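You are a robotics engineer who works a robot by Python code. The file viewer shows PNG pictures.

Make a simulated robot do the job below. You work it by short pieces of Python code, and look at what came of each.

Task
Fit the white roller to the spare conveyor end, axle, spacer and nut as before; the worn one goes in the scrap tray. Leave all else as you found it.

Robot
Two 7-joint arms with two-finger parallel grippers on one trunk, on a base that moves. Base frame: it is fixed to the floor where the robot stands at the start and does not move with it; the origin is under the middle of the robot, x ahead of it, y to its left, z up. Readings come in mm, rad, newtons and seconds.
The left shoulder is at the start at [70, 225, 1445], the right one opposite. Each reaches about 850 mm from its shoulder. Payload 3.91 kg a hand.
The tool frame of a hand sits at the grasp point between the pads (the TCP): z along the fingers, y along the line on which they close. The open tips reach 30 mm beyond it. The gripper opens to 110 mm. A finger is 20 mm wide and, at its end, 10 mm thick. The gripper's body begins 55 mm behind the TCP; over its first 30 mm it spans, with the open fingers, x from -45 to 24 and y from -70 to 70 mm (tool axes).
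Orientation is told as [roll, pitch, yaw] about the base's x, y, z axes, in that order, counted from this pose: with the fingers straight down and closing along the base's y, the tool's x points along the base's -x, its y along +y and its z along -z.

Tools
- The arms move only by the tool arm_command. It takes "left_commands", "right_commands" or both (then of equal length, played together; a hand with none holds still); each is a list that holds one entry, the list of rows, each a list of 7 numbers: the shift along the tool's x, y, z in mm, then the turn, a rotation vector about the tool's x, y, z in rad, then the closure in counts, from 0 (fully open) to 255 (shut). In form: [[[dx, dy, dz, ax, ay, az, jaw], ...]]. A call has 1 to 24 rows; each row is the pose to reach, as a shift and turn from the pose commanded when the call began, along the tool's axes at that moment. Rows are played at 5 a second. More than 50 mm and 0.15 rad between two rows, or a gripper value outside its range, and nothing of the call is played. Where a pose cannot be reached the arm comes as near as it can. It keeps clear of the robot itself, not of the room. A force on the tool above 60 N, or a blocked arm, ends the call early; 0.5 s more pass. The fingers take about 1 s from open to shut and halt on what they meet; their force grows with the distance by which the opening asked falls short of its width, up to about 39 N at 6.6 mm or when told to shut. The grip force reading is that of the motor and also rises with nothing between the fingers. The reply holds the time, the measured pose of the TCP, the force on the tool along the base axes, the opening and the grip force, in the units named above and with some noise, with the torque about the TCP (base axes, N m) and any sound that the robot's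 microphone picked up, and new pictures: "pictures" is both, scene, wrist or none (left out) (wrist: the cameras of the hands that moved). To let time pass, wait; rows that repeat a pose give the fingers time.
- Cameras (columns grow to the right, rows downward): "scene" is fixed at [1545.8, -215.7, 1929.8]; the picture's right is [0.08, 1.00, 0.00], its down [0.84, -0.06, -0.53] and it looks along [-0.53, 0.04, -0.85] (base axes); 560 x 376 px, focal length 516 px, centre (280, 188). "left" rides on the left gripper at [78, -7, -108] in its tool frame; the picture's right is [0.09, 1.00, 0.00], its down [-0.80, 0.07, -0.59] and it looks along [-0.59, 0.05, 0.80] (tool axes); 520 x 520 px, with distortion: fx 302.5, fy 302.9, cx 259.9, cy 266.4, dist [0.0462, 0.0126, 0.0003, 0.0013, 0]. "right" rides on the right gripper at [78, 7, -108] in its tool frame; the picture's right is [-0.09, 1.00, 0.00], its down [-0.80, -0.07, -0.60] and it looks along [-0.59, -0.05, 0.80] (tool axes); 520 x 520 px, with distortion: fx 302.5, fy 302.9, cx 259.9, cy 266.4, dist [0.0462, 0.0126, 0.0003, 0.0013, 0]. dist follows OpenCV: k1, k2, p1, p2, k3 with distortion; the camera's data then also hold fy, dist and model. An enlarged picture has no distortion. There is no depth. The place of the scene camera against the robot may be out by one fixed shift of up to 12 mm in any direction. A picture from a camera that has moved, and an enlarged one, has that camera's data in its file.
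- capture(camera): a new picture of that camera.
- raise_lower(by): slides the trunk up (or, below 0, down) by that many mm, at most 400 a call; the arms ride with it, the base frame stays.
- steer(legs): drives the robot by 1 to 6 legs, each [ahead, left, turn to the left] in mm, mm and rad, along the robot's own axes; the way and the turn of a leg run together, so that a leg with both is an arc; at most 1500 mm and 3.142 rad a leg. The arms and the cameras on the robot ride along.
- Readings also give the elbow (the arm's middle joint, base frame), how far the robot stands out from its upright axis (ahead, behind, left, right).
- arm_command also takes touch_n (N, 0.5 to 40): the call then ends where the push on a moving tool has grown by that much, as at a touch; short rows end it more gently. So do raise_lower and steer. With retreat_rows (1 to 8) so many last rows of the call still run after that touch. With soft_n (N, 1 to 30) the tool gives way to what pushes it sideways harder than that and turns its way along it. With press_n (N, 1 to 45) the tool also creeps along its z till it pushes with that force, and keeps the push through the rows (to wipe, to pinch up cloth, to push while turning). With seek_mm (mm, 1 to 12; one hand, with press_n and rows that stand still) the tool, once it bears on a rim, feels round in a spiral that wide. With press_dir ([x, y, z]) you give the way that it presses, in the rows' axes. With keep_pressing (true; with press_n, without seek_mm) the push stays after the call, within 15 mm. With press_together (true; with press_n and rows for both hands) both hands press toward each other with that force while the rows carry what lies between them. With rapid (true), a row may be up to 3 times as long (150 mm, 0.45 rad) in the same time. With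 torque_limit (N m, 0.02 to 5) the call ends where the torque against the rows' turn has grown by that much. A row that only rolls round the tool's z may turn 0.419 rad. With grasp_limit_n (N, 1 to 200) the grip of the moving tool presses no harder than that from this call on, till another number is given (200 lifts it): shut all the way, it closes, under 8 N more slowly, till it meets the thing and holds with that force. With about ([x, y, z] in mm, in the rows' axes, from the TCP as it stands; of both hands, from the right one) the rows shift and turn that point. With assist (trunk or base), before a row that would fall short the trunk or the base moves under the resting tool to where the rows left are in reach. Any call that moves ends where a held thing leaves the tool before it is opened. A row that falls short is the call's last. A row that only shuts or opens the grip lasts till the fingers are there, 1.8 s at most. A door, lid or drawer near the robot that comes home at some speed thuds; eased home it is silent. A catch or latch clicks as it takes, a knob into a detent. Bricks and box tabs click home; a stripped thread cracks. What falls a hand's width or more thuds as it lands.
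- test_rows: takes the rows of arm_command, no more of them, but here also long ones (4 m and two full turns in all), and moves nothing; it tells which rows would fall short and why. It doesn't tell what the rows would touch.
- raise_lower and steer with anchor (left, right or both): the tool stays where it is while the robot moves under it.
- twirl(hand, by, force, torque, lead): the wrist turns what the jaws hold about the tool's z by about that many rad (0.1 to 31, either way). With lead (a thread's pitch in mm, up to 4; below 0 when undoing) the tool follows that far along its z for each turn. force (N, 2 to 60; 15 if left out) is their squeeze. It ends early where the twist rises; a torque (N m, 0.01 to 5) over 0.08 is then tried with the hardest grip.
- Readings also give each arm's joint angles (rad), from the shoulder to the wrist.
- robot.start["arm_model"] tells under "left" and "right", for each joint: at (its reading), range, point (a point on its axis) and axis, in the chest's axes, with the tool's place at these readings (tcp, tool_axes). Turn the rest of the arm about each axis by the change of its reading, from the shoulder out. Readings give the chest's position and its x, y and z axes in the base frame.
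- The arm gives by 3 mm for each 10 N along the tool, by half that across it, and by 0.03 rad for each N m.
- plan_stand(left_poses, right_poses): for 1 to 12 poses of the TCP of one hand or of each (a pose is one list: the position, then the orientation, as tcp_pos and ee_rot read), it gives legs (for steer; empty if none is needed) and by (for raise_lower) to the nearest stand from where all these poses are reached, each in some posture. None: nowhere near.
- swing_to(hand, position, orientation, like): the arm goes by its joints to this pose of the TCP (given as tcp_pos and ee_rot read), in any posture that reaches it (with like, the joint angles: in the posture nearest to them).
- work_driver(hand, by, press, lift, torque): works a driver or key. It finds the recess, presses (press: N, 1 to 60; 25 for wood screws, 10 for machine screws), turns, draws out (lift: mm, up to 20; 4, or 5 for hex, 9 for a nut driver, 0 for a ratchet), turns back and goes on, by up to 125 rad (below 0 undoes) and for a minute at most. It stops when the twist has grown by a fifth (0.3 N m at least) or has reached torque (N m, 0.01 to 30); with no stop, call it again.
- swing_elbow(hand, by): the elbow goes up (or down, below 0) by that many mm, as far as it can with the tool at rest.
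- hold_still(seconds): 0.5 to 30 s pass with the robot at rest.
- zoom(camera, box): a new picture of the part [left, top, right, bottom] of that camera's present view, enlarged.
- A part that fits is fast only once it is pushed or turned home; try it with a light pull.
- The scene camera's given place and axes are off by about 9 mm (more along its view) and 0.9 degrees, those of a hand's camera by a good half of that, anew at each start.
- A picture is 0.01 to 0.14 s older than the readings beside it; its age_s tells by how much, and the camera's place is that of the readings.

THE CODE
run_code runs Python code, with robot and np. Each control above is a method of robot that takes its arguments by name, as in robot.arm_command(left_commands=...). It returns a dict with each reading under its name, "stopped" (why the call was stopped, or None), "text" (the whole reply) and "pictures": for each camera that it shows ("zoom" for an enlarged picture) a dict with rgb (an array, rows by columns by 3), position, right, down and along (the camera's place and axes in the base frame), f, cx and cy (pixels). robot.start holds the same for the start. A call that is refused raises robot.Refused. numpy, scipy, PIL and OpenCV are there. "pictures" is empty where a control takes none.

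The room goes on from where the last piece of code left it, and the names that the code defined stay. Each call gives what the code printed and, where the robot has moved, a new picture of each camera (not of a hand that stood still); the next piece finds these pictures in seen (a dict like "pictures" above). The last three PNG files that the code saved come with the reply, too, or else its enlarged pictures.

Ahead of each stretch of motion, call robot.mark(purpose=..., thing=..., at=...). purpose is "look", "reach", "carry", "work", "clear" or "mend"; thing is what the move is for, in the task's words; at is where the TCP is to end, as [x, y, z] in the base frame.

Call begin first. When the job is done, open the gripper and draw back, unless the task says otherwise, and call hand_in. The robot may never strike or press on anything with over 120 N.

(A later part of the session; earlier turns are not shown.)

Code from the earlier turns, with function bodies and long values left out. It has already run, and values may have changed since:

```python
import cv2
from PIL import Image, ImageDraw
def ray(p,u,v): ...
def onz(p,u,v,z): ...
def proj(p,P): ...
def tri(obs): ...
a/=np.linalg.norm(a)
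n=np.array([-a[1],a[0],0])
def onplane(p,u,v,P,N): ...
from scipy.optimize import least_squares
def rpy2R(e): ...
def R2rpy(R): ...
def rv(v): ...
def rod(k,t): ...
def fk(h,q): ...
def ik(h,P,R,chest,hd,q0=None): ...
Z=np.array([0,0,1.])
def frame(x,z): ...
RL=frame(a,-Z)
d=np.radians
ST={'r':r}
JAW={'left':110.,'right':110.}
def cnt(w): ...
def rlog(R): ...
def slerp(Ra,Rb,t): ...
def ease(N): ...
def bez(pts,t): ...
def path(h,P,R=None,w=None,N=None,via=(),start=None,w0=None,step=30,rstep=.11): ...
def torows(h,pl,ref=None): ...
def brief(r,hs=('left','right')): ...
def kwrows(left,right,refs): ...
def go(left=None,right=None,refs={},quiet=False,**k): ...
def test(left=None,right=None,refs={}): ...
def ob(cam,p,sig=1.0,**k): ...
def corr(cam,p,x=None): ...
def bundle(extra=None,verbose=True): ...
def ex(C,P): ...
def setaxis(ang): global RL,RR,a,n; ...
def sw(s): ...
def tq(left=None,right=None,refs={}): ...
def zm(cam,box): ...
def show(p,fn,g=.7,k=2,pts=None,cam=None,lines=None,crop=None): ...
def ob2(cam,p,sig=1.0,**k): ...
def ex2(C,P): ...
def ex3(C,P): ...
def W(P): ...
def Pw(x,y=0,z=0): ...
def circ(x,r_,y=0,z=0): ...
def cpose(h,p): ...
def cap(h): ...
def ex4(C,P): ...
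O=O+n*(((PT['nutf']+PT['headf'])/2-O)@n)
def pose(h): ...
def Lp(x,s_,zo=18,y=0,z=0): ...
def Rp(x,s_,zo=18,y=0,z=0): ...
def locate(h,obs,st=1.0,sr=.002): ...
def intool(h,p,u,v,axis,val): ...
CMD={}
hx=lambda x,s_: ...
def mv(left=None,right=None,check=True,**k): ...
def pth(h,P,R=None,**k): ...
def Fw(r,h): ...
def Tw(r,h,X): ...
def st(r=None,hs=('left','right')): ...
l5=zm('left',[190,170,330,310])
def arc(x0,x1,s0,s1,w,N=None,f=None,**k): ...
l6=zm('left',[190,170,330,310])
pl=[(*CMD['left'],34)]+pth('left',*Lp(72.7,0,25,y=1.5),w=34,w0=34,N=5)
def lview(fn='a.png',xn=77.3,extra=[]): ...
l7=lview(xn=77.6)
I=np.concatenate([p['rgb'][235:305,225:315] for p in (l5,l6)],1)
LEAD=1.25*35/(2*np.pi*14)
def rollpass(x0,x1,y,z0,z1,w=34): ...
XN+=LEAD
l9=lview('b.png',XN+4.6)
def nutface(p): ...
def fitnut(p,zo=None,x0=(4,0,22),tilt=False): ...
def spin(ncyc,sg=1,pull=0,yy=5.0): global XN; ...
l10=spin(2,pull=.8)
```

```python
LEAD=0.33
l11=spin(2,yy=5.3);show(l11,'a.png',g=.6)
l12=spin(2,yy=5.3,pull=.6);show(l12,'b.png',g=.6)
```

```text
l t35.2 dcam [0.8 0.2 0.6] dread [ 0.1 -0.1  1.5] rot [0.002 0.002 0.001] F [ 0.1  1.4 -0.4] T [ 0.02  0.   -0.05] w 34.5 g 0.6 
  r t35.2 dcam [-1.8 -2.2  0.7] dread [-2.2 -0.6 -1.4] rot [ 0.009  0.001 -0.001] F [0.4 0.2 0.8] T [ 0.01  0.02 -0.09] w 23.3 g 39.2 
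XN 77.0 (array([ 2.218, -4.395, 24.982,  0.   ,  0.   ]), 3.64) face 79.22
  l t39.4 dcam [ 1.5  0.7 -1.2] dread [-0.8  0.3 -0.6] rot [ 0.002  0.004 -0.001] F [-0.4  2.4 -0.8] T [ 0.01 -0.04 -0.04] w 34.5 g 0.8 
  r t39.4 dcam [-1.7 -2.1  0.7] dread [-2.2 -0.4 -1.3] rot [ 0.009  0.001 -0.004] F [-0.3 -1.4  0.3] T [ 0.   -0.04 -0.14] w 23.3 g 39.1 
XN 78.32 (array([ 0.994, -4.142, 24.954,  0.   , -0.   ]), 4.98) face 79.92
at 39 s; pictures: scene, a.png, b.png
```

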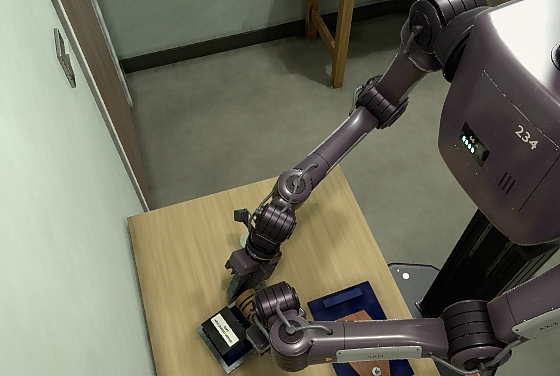

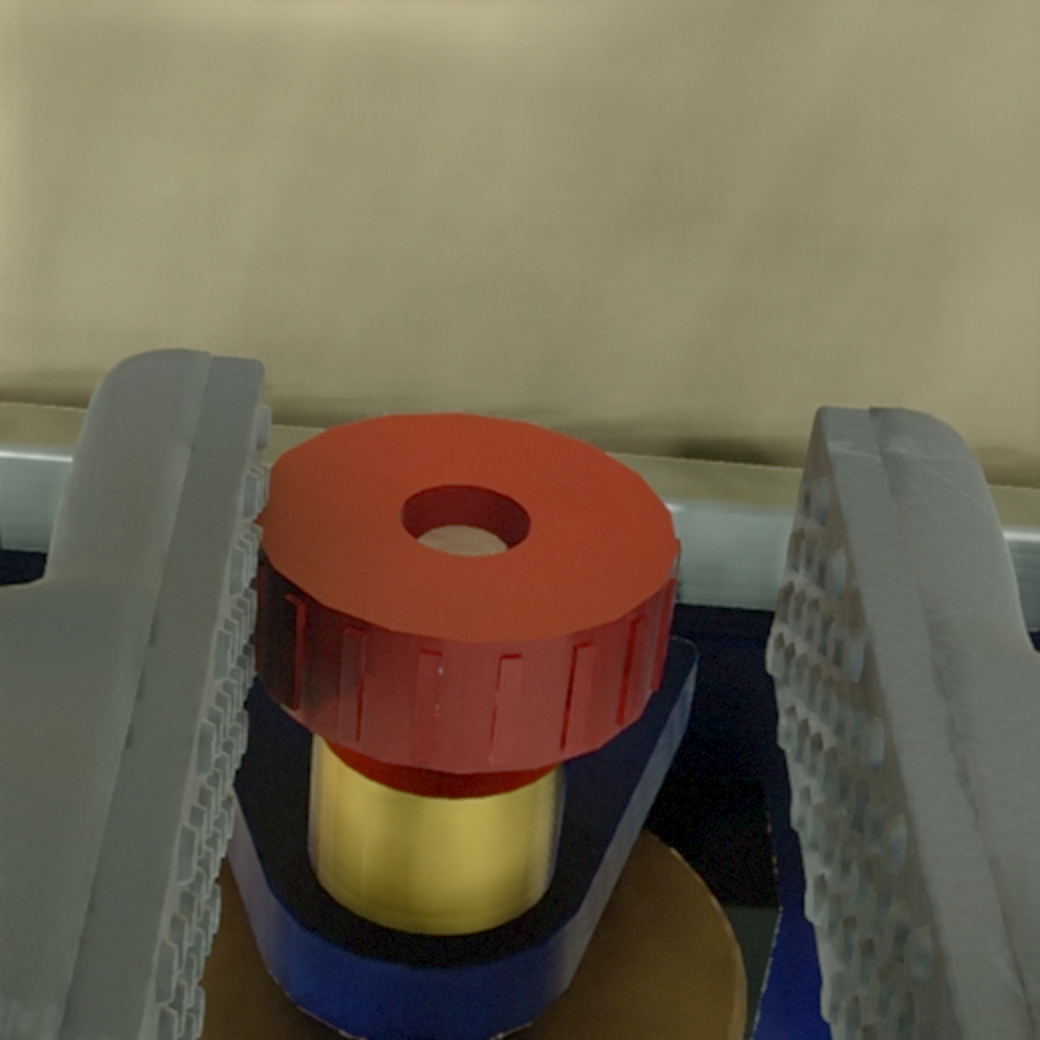

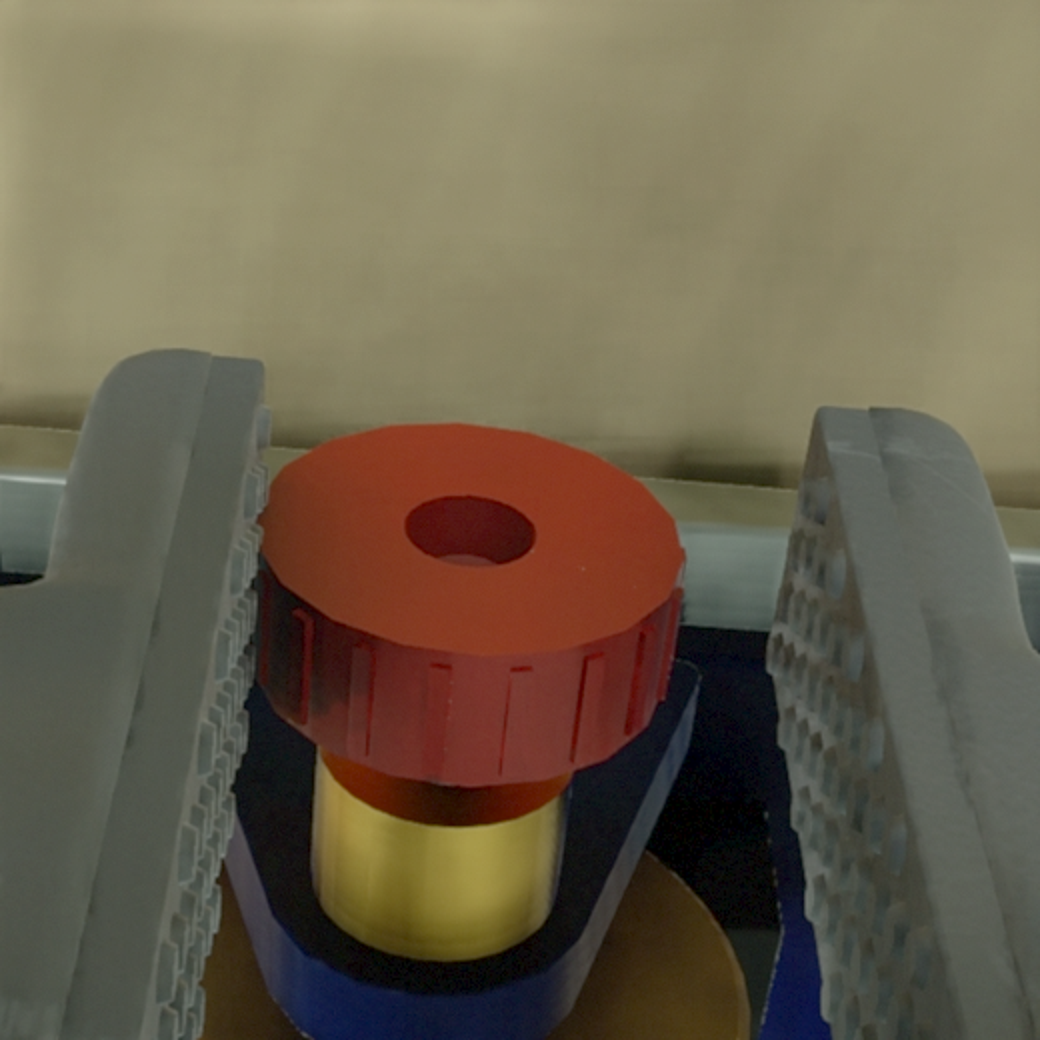

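```python
def fitnut(p,zo=None,x0=(4,0,22),angs=np.r_[np.arange(-150,-4,6),[25,35,45,140,150]]):
    c=nutface(p);P0,R0_=cpose('left',p);q=corr('left',p);th=np.linspace(0,2*np.pi,72,endpoint=False)
    ang=np.radians(angs);U=np.c_[np.cos(ang),np.sin(ang)];sup=(c@U.T).max(0)+.5
    def f(x):
        pts=np.r_[np.c_[0*th,14*np.cos(th),14*np.sin(th)],np.c_[0*th-10,14*np.cos(th),14*np.sin(th)]]+x[:3]
        return np.r_[(proj(q,P0+pts@R0_.T)@U.T).max(0)-sup,0 if zo is None else (x[2]-zo)*50]
    s=least_squares(f,list(x0),loss='soft_l1');return np.round(s.x,2),round(float(np.std(s.fun)),2)
for p,x in ((l7,72.7),(l9,73.7),(l10,76.48),(l11,77),(l12,78.92)):
    f=fitnut(p,25);print(f,f[0][0]+x)
XN=78.5;LEAD=0.39
l13=spin(2,yy=5.3,pull=.8);show(l13,'b.png',g=.6)
```

```text
(array([ 4.37,  1.52, 25.  ]), 0.56) 77.07000000000001
(array([ 3.77, -3.55, 25.  ]), 1.33) 77.47
(array([ 2.22, -4.03, 25.  ]), 0.82) 78.7
(array([ 2.66, -4.47, 25.  ]), 1.29) 79.66
(array([ 1.91, -4.08, 25.  ]), 0.73) 80.83
  l t43.9 dcam [1.2 0.3 1.1] dread [-1.1  0.1  0.2] rot [0.001 0.002 0.   ] F [ 0.2 -0.  -0.7] T [0.02 0.02 0.  ] w 34.1 g 0.7 
  r t43.9 dcam [-1.8 -2.3  0.7] dread [-2.1 -0.5 -1.4] rot [ 0.009  0.002 -0.001] F [ 0.8 -0.9 -0.8] T [ 0.01  0.04 -0.08] w 23.3 g 39.0 
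XN 80.06 (array([ 2.14, -4.47, 25.  ]), 2.71) face 83.0
at 44 s; pictures: scene, b.png
```

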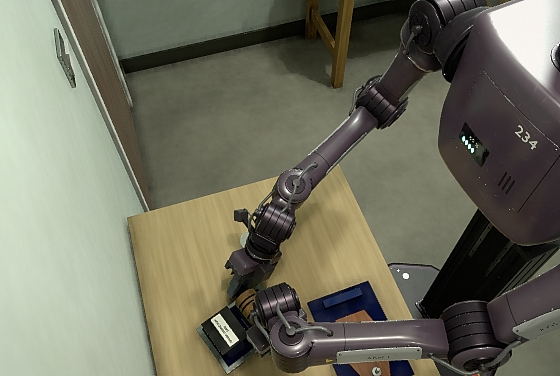

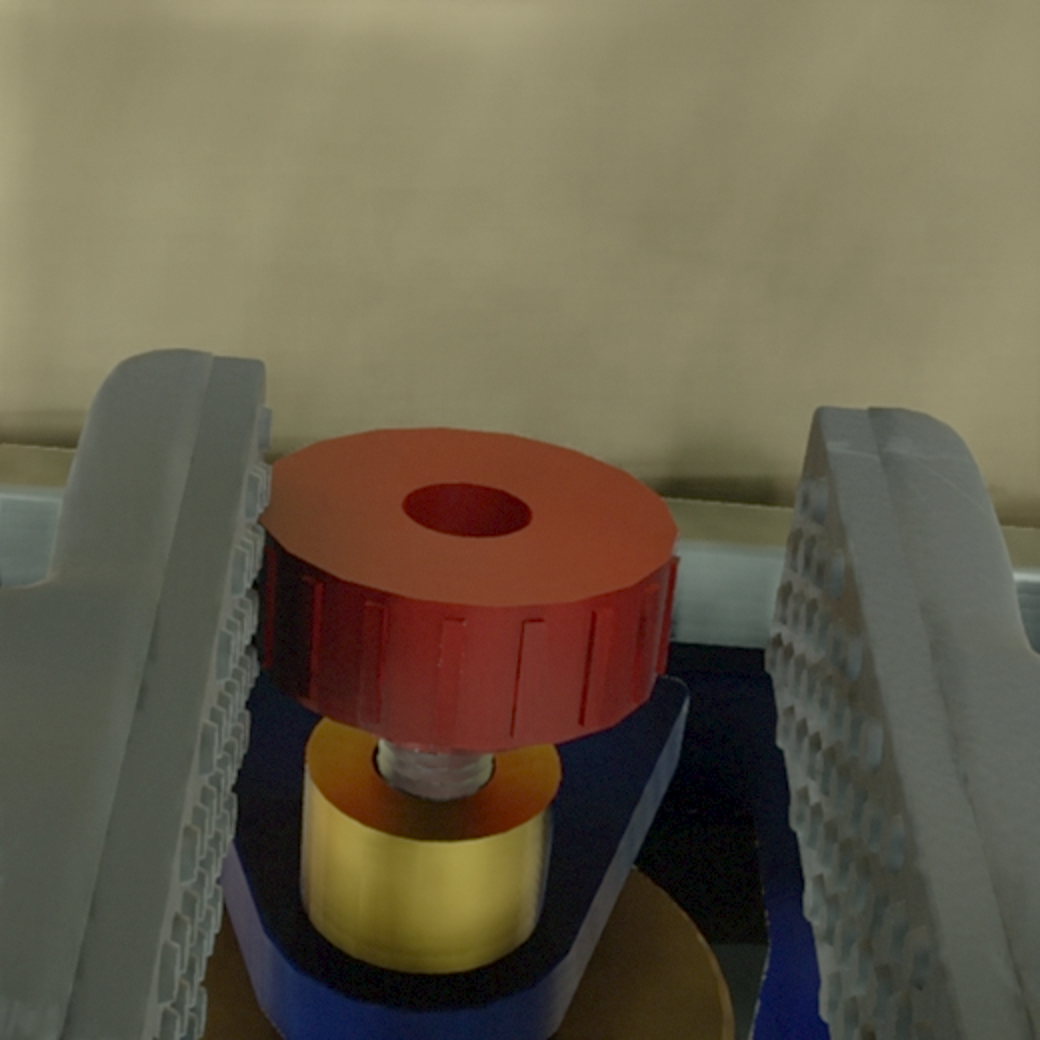

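```python
def fitcirc(h,p,sets,x0,prior=None,verbose=True):
    # sets: list of (offset along axis, radius, [2x pixel points]); params: centre xyz (tool), tilt about y, z
    P0,R0_=cpose(h,p);q=corr(h,p);th=np.linspace(0,2*np.pi,721)
    def ring(x,o,r_): return P0+(np.c_[0*th+o,r_*np.cos(th),r_*np.sin(th)]@rv([0,x[3],x[4]]).T+x[:3])@R0_.T
    def f(x):
        res=[]
        for o,r_,qs in sets:
            c=proj(q,ring(x,o,r_))
            for u,v in qs:
                e=np.array([u/2-.25,v/2-.25])-c[:-1];i=np.argmin((e**2).sum(1));t=c[i+1]-c[i];res.append((t[0]*e[i][1]-t[1]*e[i][0])/np.linalg.norm(t))
        return np.r_[res,prior(x) if prior else []]
    s=least_squares(f,x0,x_scale=[1,1,1,.05,.05])
    if verbose: print('centre',s.x[:3],'tilt deg',np.degrees(s.x[3:]),'rms',np.std(s.fun).round(2))
    return s.x,[ring(s.x,o,r_) for o,r_,_ in sets]
x,rings=fitcirc('left',l13,[(0,14,[(440,428),(490,605),(679,535),(330,441),(590,452),(600,591),(350,582),(280,540)]),(0,4.2,[(402,507),(532,514),(465,483),(470,537)]),(-10,14,[(480,751),(380,734),(600,729),(300,698)])],[4,-4,25,-.1,0],lambda x:[(x[2]-26)/.7])
x,_=fitcirc('left',l12,[(0,14,[(450,423),(490,655),(683,555),(330,444),(590,453),(600,637),(350,625),(280,575)]),(0,4.2,[(405,527),(536,536),(468,495),(472,568)]),(-10,14,[(470,785),(380,768),(600,760),(300,722)])],[4,-4,25,-.1,0],lambda x:[(x[2]-25)/.7])
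show(l13,'a.png',cam='left',g=.6,lines=rings)
s13=zm('scene',[245,300,315,365])
```

```text
centre [ 2.169 -4.266 27.01 ] tilt deg [-7.382 -0.437] rms 1.07
centre [ 1.221 -3.945 25.9  ] tilt deg [ 0.323 -0.067] rms 0.98
at 44 s; pictures: a.png
```

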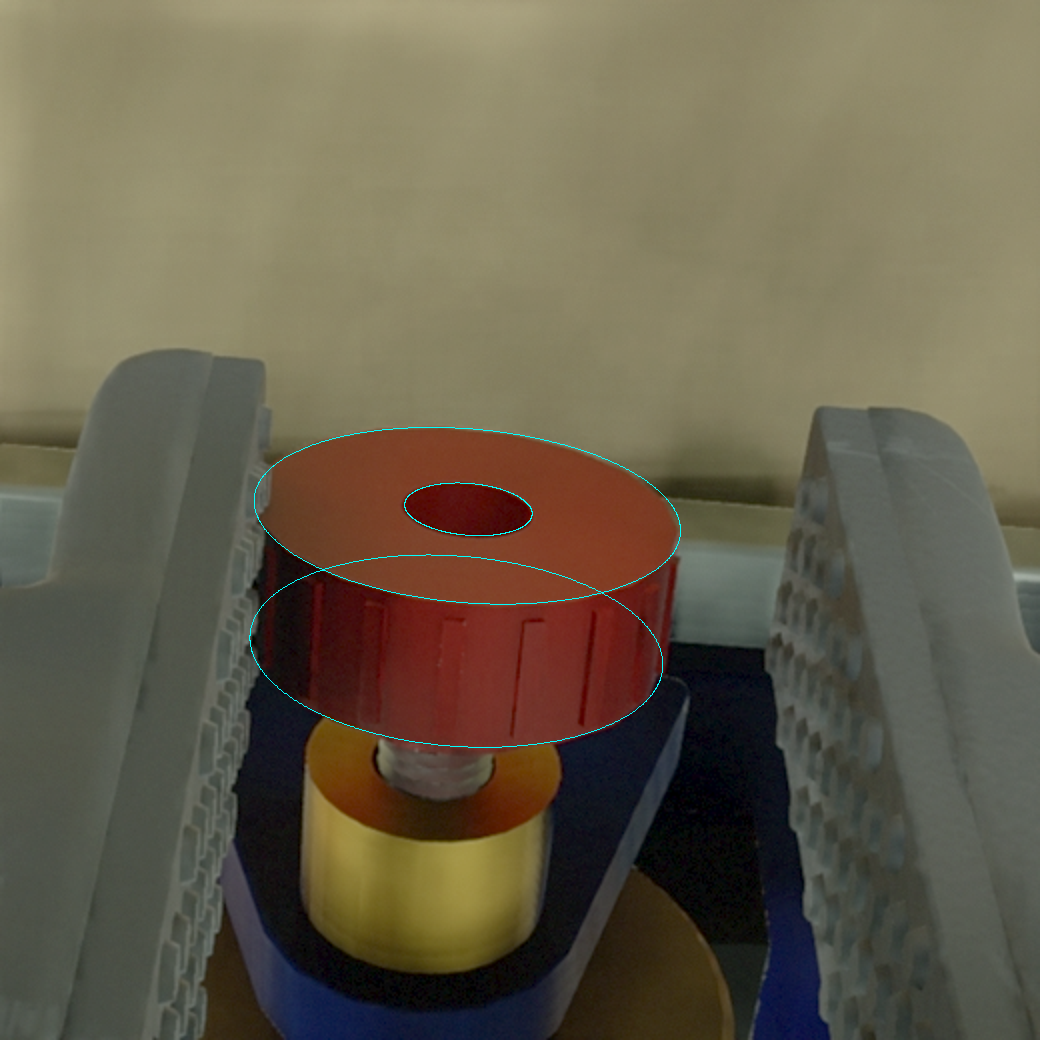

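```python
P0,R0_=CMD['left'];Rt=R0_@rv([0,d(-7.5),0]);C=P0+R0_@np.array([2.2,-4.5,27.])-5*Rt[:,0]
PG=C-19*Rt[:,2];print(W(C),W(PG))
robot.mark(purpose='reach',thing='nut',at=PG.tolist())
pl=[(P0+3*n,R0_,34),((P0+4.5*n+PG)/2,slerp(R0_,Rt,.5),34),(PG,Rt,34),(PG,Rt,0)]
r=mv(pl,quiet=True,grasp_limit_n=25);st()
l14=zm('left',[190,170,330,310]);show(l14,'a.png',g=.55)
```

```text
[78.103 -0.8   -1.347] [80.583 -0.8   17.49 ]
  l t45.8 dcam [-0.  -0.2  0.3] dread [0.3 1.  1.2] rot [-0.001  0.003  0.001] F [-0.  -0.2 -0.3] T [-0.   -0.01 -0.01] w 25.2 g 22.0 
  r t45.8 dcam [-2.1 -1.5  0.5] dread [-2.2 -0.6 -1.3] rot [0.01  0.002 0.001] F [-0.4  0.4  0.8] T [0.04 0.03 0.  ] w 23.3 g 39.3
at 46 s; pictures: scene, left, a.png
```

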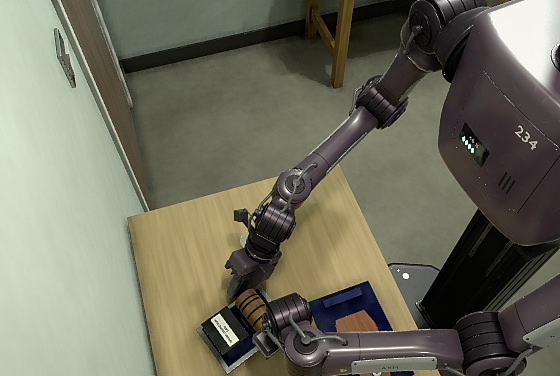

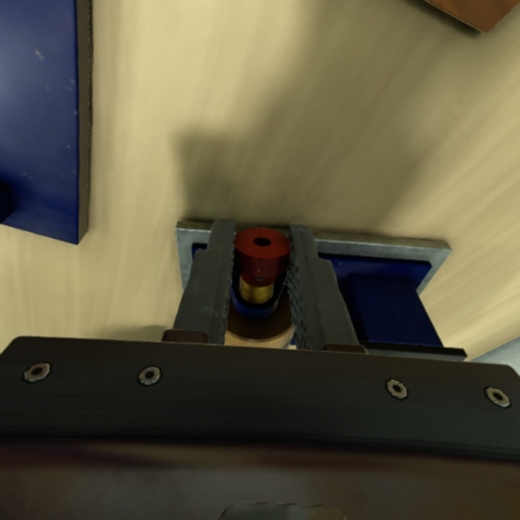

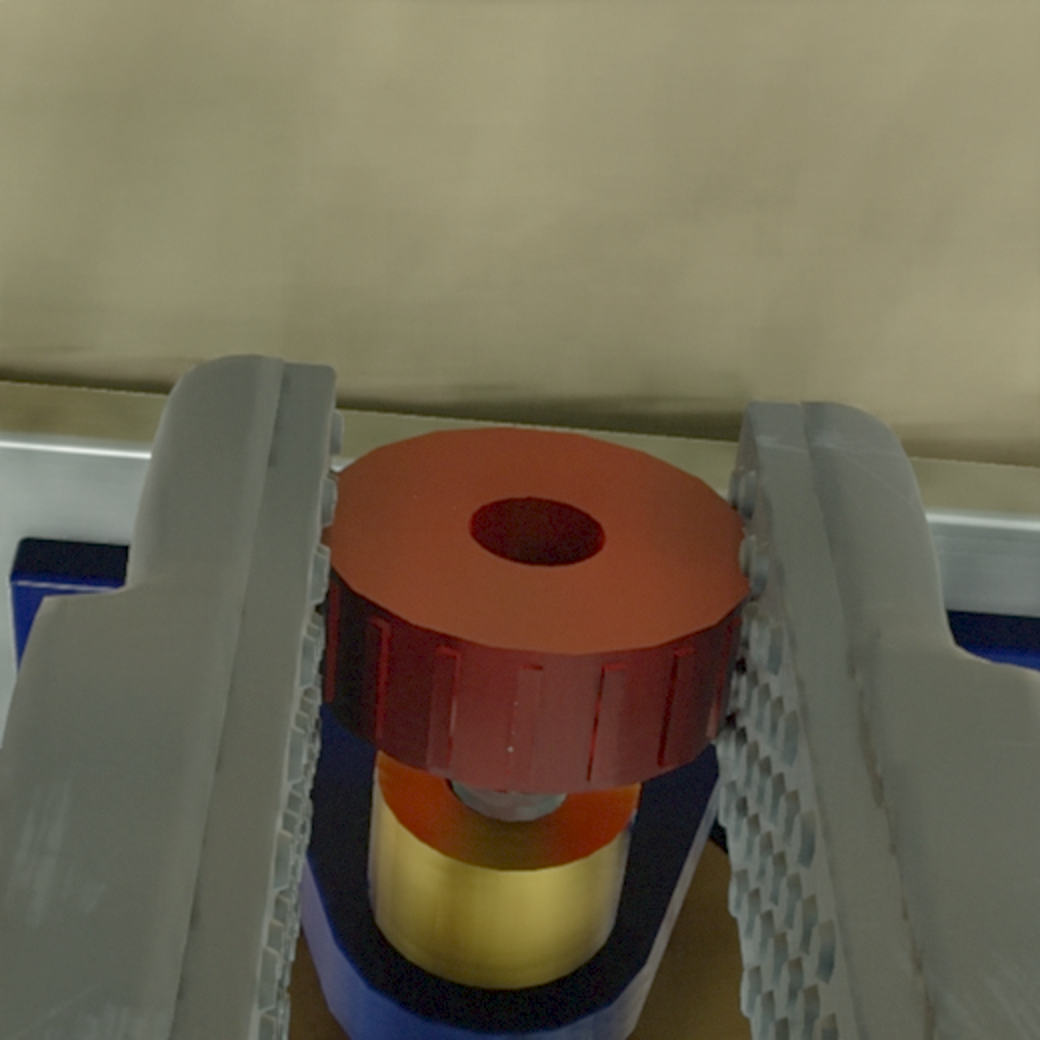

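```python
x,rings=fitcirc('left',l14,[(0,14,[(510,428),(560,652),(400,443),(660,455),(720,495),(680,640),(420,627),(350,585)]),(0,4.2,[(471,528),(606,536),(535,497),(541,567)]),(-10,14,[(550,793),(440,776),(660,778),(370,742)])],[4,0,19,0,0],lambda x:[(x[2]-19)/1.])
NUTX=x.copy()
def heldpose(cin,tilt,Pt,Rw):
    # tool pose that puts the held part's centre cin (tool) at Pt with part axes Rw
    R=Rw@rv([0,tilt[0],tilt[1]]).T;return Pt-R@np.array(cin),R
P0,R0_=CMD['left'];F0=P0+R0_@x[:3];print(W(F0))
robot.mark(purpose='work',thing='nut',at=(P0+14*a).tolist())
tp=heldpose(x[:3],(x[3],0),Pw(W(F0)[0]+12,W(F0)[1],-0.8),RL)
r=mv(pth('left',*tp,N=4),quiet=True,touch_n=6);st();brief(r,[])
l15=zm('left',[190,190,330,330]);show(l15,'a.png',g=.55);s15=zm('scene',[245,300,315,365]);show(s15,'b.png')
```

```text
centre [ 5.097 -0.012 20.042] tilt deg [-2.123 -0.072] rms 0.79
[83.02  -0.788 -3.046]
  l t47.0 dcam [ 1.2 -1.2  1. ] dread [-0.1 -0.2  2.2] rot [0.001 0.006 0.001] F [-0.   0.1 -0.5] T [-0.03 -0.01  0.02] w 25.2 g 21.8 
  r t47.0 dcam [-2.2 -1.4  0.3] dread [-2.1 -0.5 -1.4] rot [0.01  0.002 0.001] F [-0.2  0.2  0.3] T [-0.    0.05 -0.01] w 23.3 g 39.6 
t=47.0 stopped=None
 left joints allow a turn about the tool's z of: [4.712, -2.443]
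at 47 s; pictures: scene, left, a.png, b.png
```

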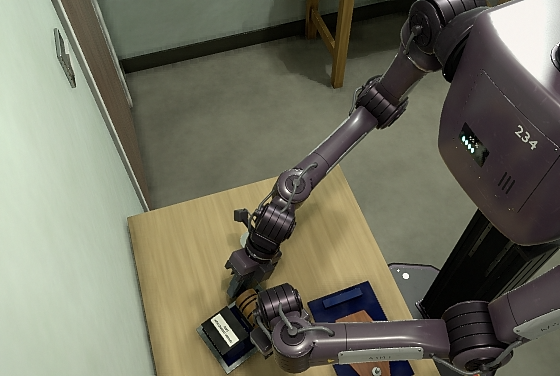

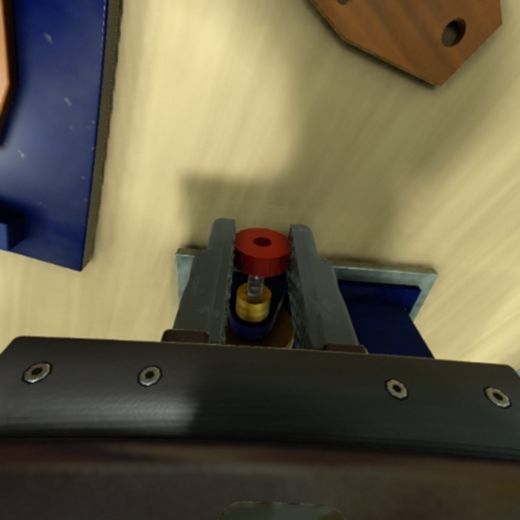

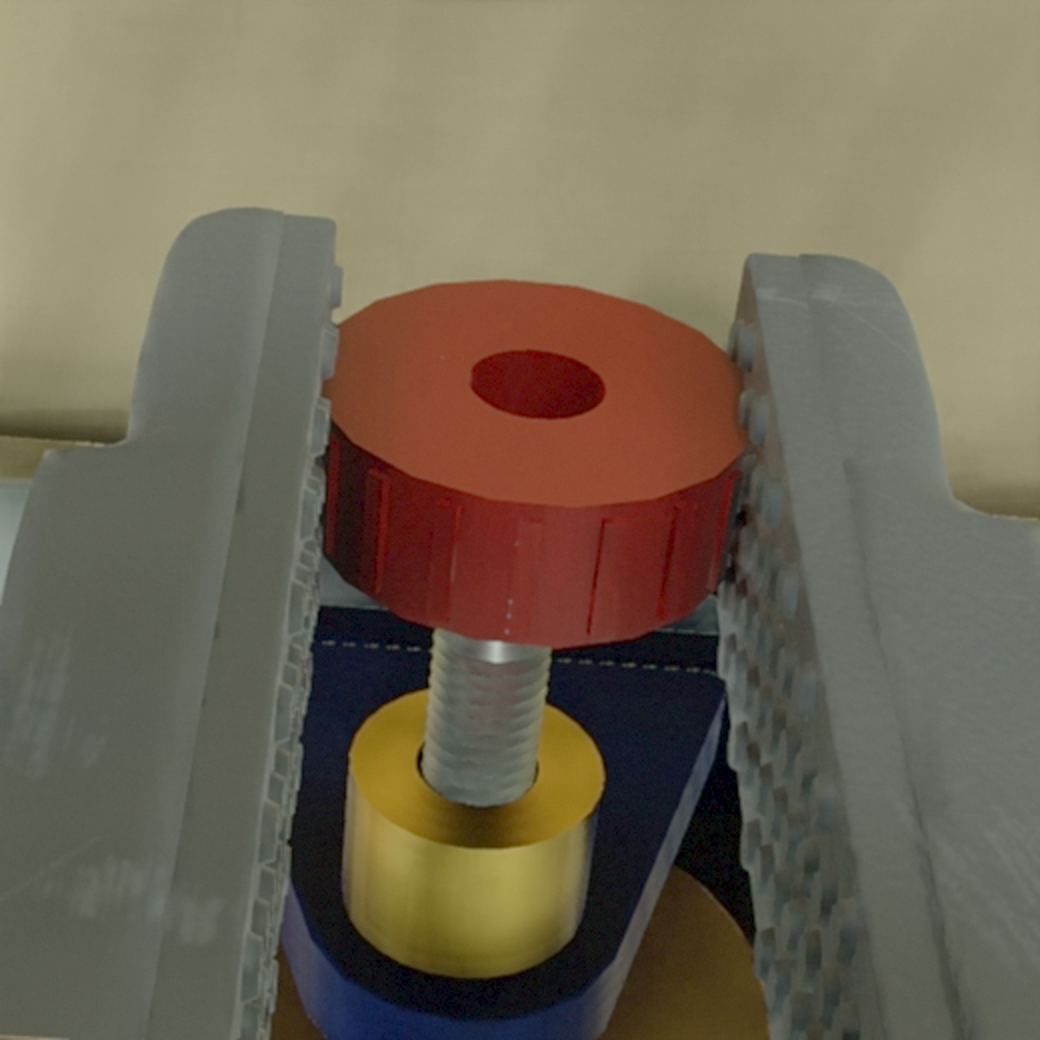

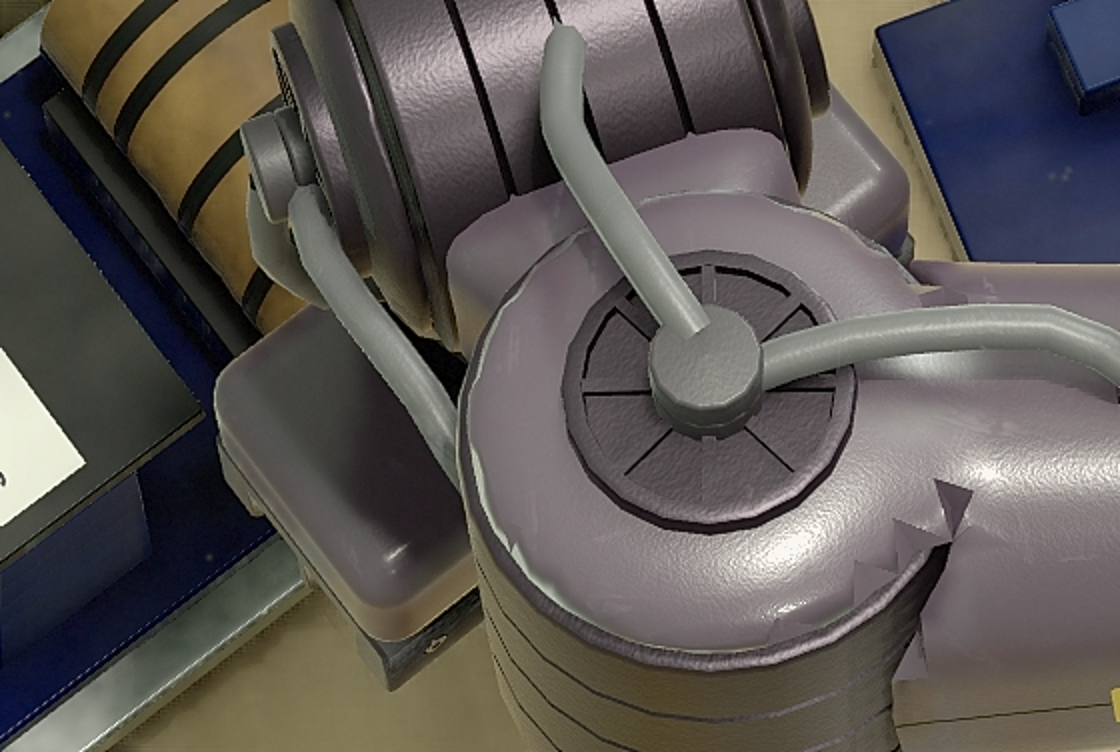

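```python
NC=np.array([0.1,0,19.85]);NT=(NUTX[3],0)
tp=heldpose(NC,NT,Pw(135,0,-46+14+4),RL)
robot.mark(purpose='carry',thing='nut',at=(tp[0]-5*Z).tolist())
r=mv(pth('left',*tp,N=5,via=[tp[0]+26*Z]),quiet=True);st()
def touch(h,v,N,tn,**k):
    P0,R0_=CMD[h];v=np.array(v,float);m0=(pose(h)[0]+np.array(ST['r'][h+'_tcp_pos']))/2
    r=mv(**{h:[(P0+v*(i+1)/N,R0_,JAW[h]) for i in range(N)]},quiet=True,touch_n=tn,**k)
    m1=(pose(h)[0]+np.array(r[h+'_tcp_pos']))/2
    print('stopped:',r['stopped'],'moved',W(O+m1-m0))
    if r['stopped']: CMD[h]=(P0+v*np.clip((m1-m0)@v/(v@v),0,1),R0_)
    return r
r=touch('left',-9*Z,8,2.5);st();print(r['text']);print(W(CMD['left'][0]))
l16=zm('left',[190,170,330,310]);show(l16,'a.png',g=.55)
```

```text
l t48.6 dcam [0.1 1.2 0.5] dread [0.4 0.4 1.6] rot [-0.    -0.002  0.001] F [ 0.1 -0.3 -0.8] T [-0.01 -0.   -0.01] w 25.2 g 22.3 
  r t48.6 dcam [-1.9 -1.5  0.4] dread [-1.9 -0.5 -1.3] rot [0.01  0.002 0.001] F [ 0.2 -0.2  0.4] T [ 0.04  0.09 -0.03] w 23.3 g 38.8 
stopped: stopped in row 8 (left hand): the force on the tool changed by as much as was asked; the commanded pose now lies on the row's line, as far along as the tool got moved [-1.033 -0.768 -6.608]
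  l t50.9 dcam [ 0.2 -0.6  0.5] dread [-1.9  0.7  1.6] rot [-0.002 -0.001 -0.   ] F [ 0.6 -0.3  0.5] T [ 0.02  0.01 -0.04] w 25.2 g 21.1 stopped in row 8 (left hand): the force on the tool changed by as much as was asked; the commanded pose now lies on the row's line, as far along as the tool got
  r t50.9 dcam [-1.9 -1.6  0.4] dread [-2.  -0.6 -1.3] rot [0.01  0.002 0.001] F [-0.4 -0.4 -0.3] T [-0.    0.04  0.01] w 23.3 g 39.3 stopped in row 8 (left hand): the force on the tool changed by as much as was asked; the commanded pose now lies on the row's line, as far along as the tool got
t: 50.9
left_tcp_pos: [1257.9, -167.4, 833.3]
left_ee_rot: [0.002, 0.039, -2.565]
left_ft_force: [0.7, 0.1, 0.5]
left_torque: [0.01, 0.01, -0.04]
left_grip_width: 25.2
left_grasp_force: 21.1
left_joint angles: [0.422, 0.014, -0.496, 1.091, -1.105, -1.374, 0.195]
left_elbow: [1335.1, 139.0, 1093.0]
right_tcp_pos: [1086.6, -269.5, 860.6]
right_ee_rot: [-0.529, 0.001, 0.578]
right_ft_force: [-0.1, -0.6, -0.3]
right_torque: [-0.03, 0.03, 0.01]
right_grip_width: 23.3
right_grasp_force: 39.3
right_joint angles: [-0.016, 0.346, -0.363, 1.658, -0.323, -0.955, -1.0]
right_elbow: [786.1, 69.7, 1073.7]
left joints allow a turn about the tool's z of: [4.538, -3.491]
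trunk travel left (down, up): [-853.0, 87.0]
robot x, y, heading: [1055.2, 260.8, -1.212]
stands out: [541.0, 265.0, 290.0, 392.0]
chest position: [1056.3, 253.6, 1358.1]
chest axes: [[0.3513, -0.9363, -0.0035], [0.9363, 0.3513, 0.0007], [0.0006, -0.0035, 1.0]]
stopped in row 8 (left hand): the force on the tool changed by as much as was asked; the commanded pose now lies on the row's line, as far along as the tool got
[134.165  -0.    -14.775]
at 51 s; pictures: scene, left, a.png
```

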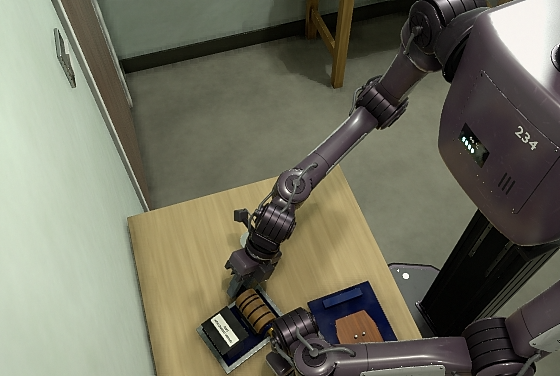

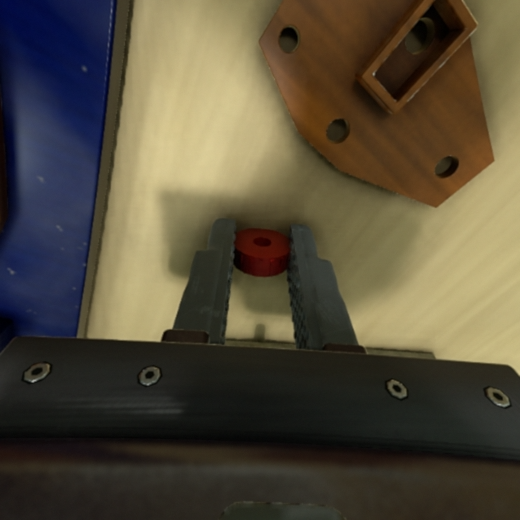

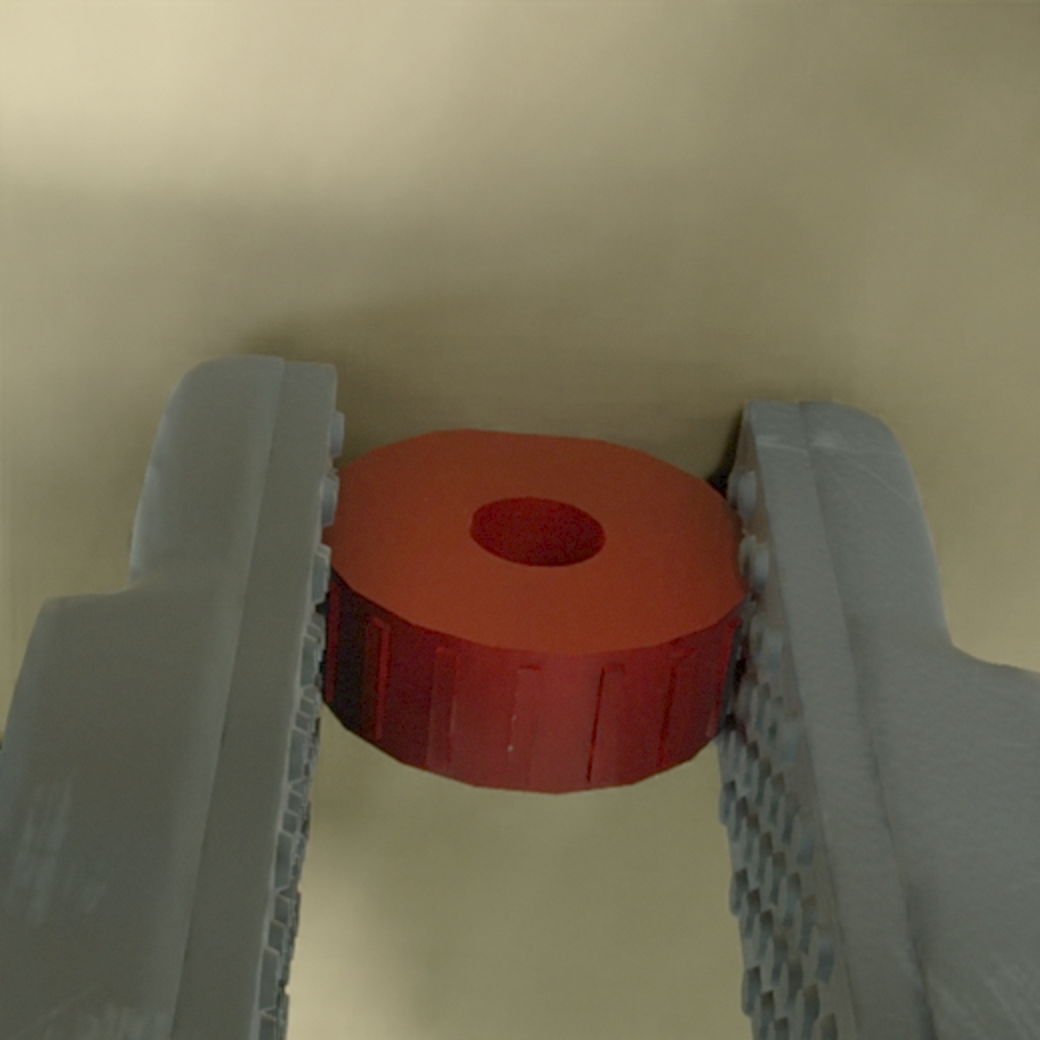

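```python
NUTPOSE=CMD['left']
def st(r=None,hs=('left','right')):
    r=r or ST['r']
    for h in hs:
        P,R=pose(h);X=CMD[h][0]+18*CMD[h][1][:,2];mf=r.get(h+'_mean force')
        print(f"  {h[0]} t{r['t']} at",np.round(W(CMD[h][0]),1),"dcam",np.round(W(P)-W(CMD[h][0]),1),'dread',np.round(W(r[h+'_tcp_pos'])-W(CMD[h][0]),1),'rot',W(O+rlog(R@CMD[h][1].T)),'F',np.round(Fw(r,h),1),'' if mf is None else ('mean',np.round(W(O+mf),1)),'T',np.round(Tw(r,h,X),2),'w',r[h+'_grip_width'],'g',r[h+'_grasp_force'])
    skip=('t:','left_','right_','trunk travel','robot x','stands out','chest ','left joints','right joints')
    for l in r['text'].split('\n'):
        if l and not l.startswith(skip): print('   >>',l)
robot.mark(purpose='clear',thing='nut',at=CMD['left'][0].tolist())
r=mv([(*CMD['left'],36)],quiet=True);l17=zm('left',[190,170,330,310])
tp=Lp(64,0,23.5)
robot.mark(purpose='reach',thing='spacer',at=tp[0].tolist())
pl=pth('left',*tp,N=7,via=[Pw(115,0,22)]);pl=[(P,R,w) for (P,R,_),w in zip(pl,(36,36,36,36,32,28,28))]
r=mv(pl,quiet=True);st()
l18=zm('left',[190,190,330,330]);show(l18,'a.png',g=.55,cam='left',lines=[circ(51.3,12),circ(63.5,8.5),circ(78.3,3)]);show(l17,'b.png',g=.55,k=1)
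```

```text
l t53.7 at [64.  -0.  23.5] dcam [ 0.5 -0.7  0.7] dread [-0.9  0.4 -0.4] rot [-0.005  0.002 -0.001] F [ 0.3  0.9 -1. ]  T [-0.02 -0.02  0.03] w 27.2 g 0.0
  r t53.7 at [-65.    9.3  15.4] dcam [-1.9 -1.3  0.4] dread [-1.9 -0.4 -1.3] rot [0.01  0.002 0.001] F [-0.2  0.1 -0.3]  T [ 0.01  0.04 -0.03] w 23.3 g 38.9
at 54 s; pictures: scene, left, a.png, b.png
```

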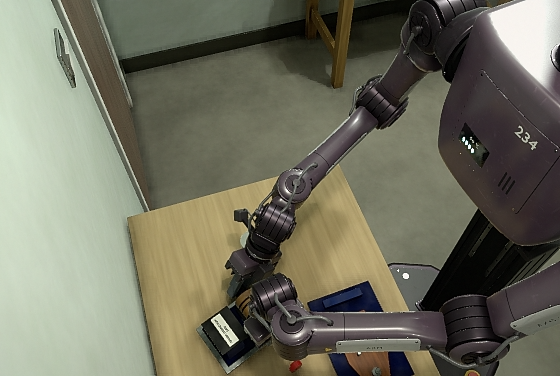

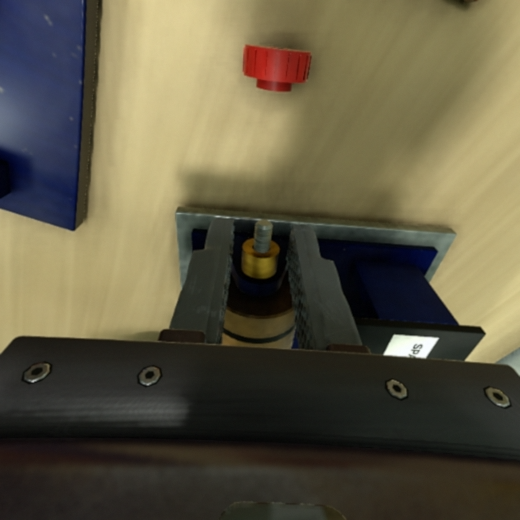

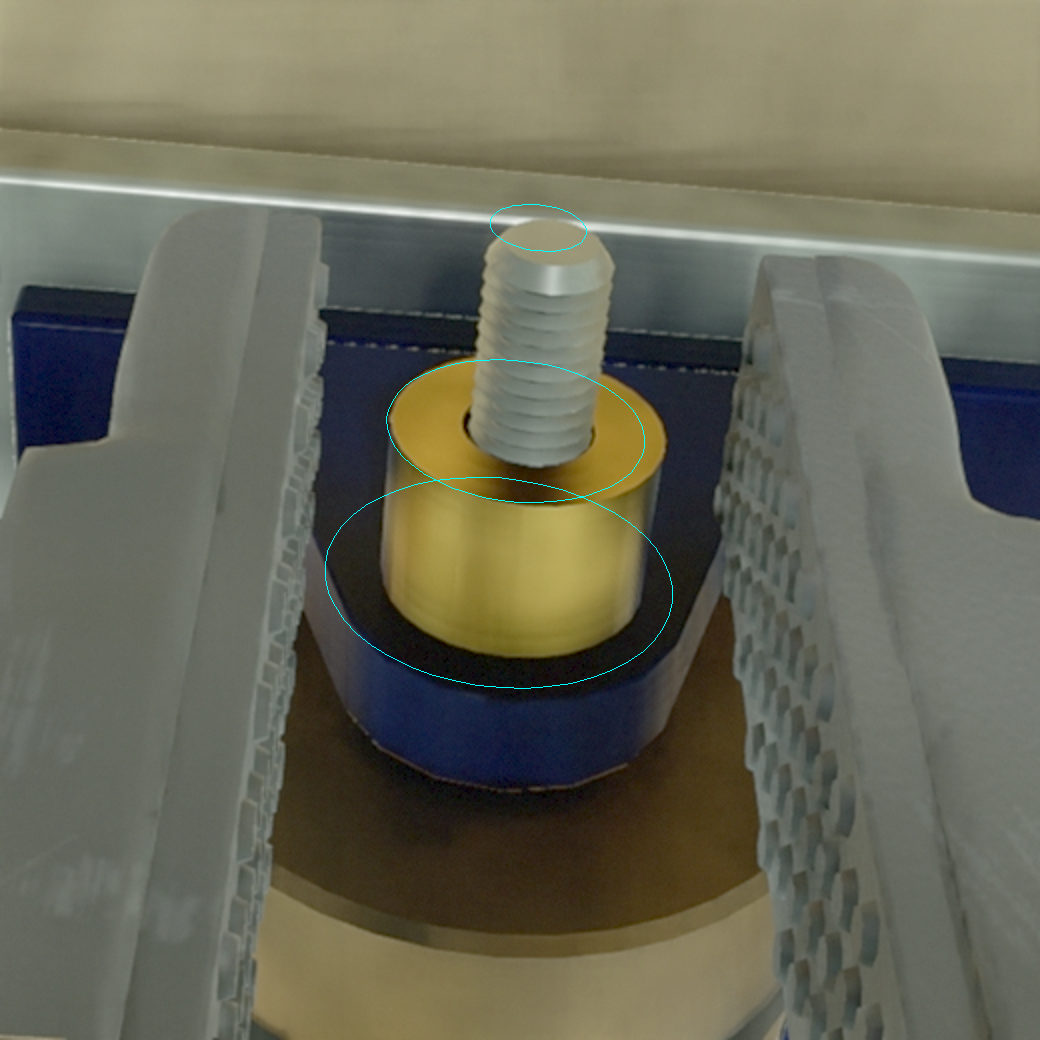

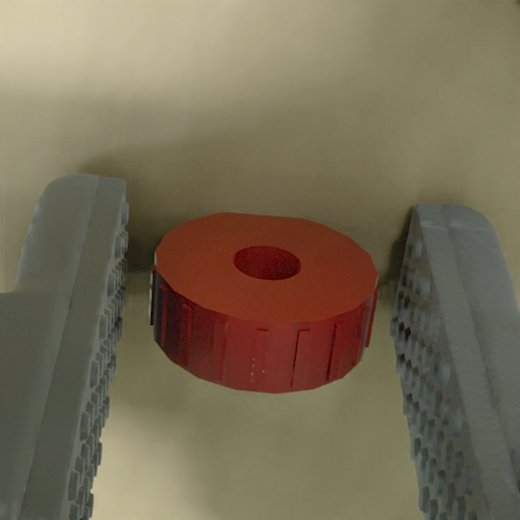

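```python
l18n=zm('left',[230,20,330,120])
x,rings=fitcirc('left',l18,[(0,9,[(391,420),(666,442),(540,505),(440,481),(620,495),(440,364),(625,387)]),(-12,9,[(520,658),(430,637),(600,645),(395,608)])],[0,0,24,0,0],lambda x:[(x[2]-24)/1.,x[3]*200,x[4]*200])
print('tip',intool('left',l18,550,242,2,24))
robot.mark(purpose='reach',thing='spacer',at=CMD['left'][0].tolist())
r=mv([(*CMD['left'],0)],quiet=True);st()
l19=zm('left',[190,190,330,330]);show(l19,'a.png',g=.55);show(l18n,'b.png')
if 14<r['left_grip_width']<19:
    robot.mark(purpose='work',thing='spacer',at=Lp(97,0,23.5)[0].tolist())
    SPGRIP=CMD['left']
    r=touch('left',34*a,7,7);st()
    l20=zm('left',[190,190,330,330]);show(l20,'c.png',g=.55)
```

```text
centre [-0.029 -0.154 23.005] tilt deg [-0.105  0.088] rms 0.58
tip [13.018 -0.065 24.   ]
  l t54.7 at [64.  -0.  23.5] dcam [1.  0.5 0.3] dread [-1.5  0.3 -0.1] rot [-0.001 -0.003 -0.001] F [-1.   0.3 -0.1] ('mean', array([-0.3,  0.1,  0.1])) T [-0.03 -0.    0.01] w 16.8 g 23.3
  r t54.7 at [-65.    9.3  15.4] dcam [-2.3 -1.4  0.4] dread [-2.4 -0.5 -1.3] rot [0.01  0.002 0.001] F [1.4 0.7 0.2] ('mean', array([-0.3,  0.2, -0.1])) T [-0.02  0.09 -0.02] w 23.3 g 38.9
stopped: None moved [34.656 -0.788  0.409]
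  l t56.6 at [98.   0.  23.5] dcam [ 0.8 -1.1  0.1] dread [-0.   0.4  0.9] rot [-0.002 -0.001 -0.001] F [1.3 0.6 0.1]  T [-0.02  0.02  0.01] w 16.8 g 22.8
  r t56.6 at [-65.    9.3  15.4] dcam [-2.  -1.4  0.5] dread [-2.  -0.4 -1.3] rot [0.009 0.001 0.001] F [-0.1 -0.2  0. ]  T [ 0.01  0.01 -0.01] w 23.3 g 39.1
at 57 s; pictures: scene, left, a.png, b.png, c.png
```

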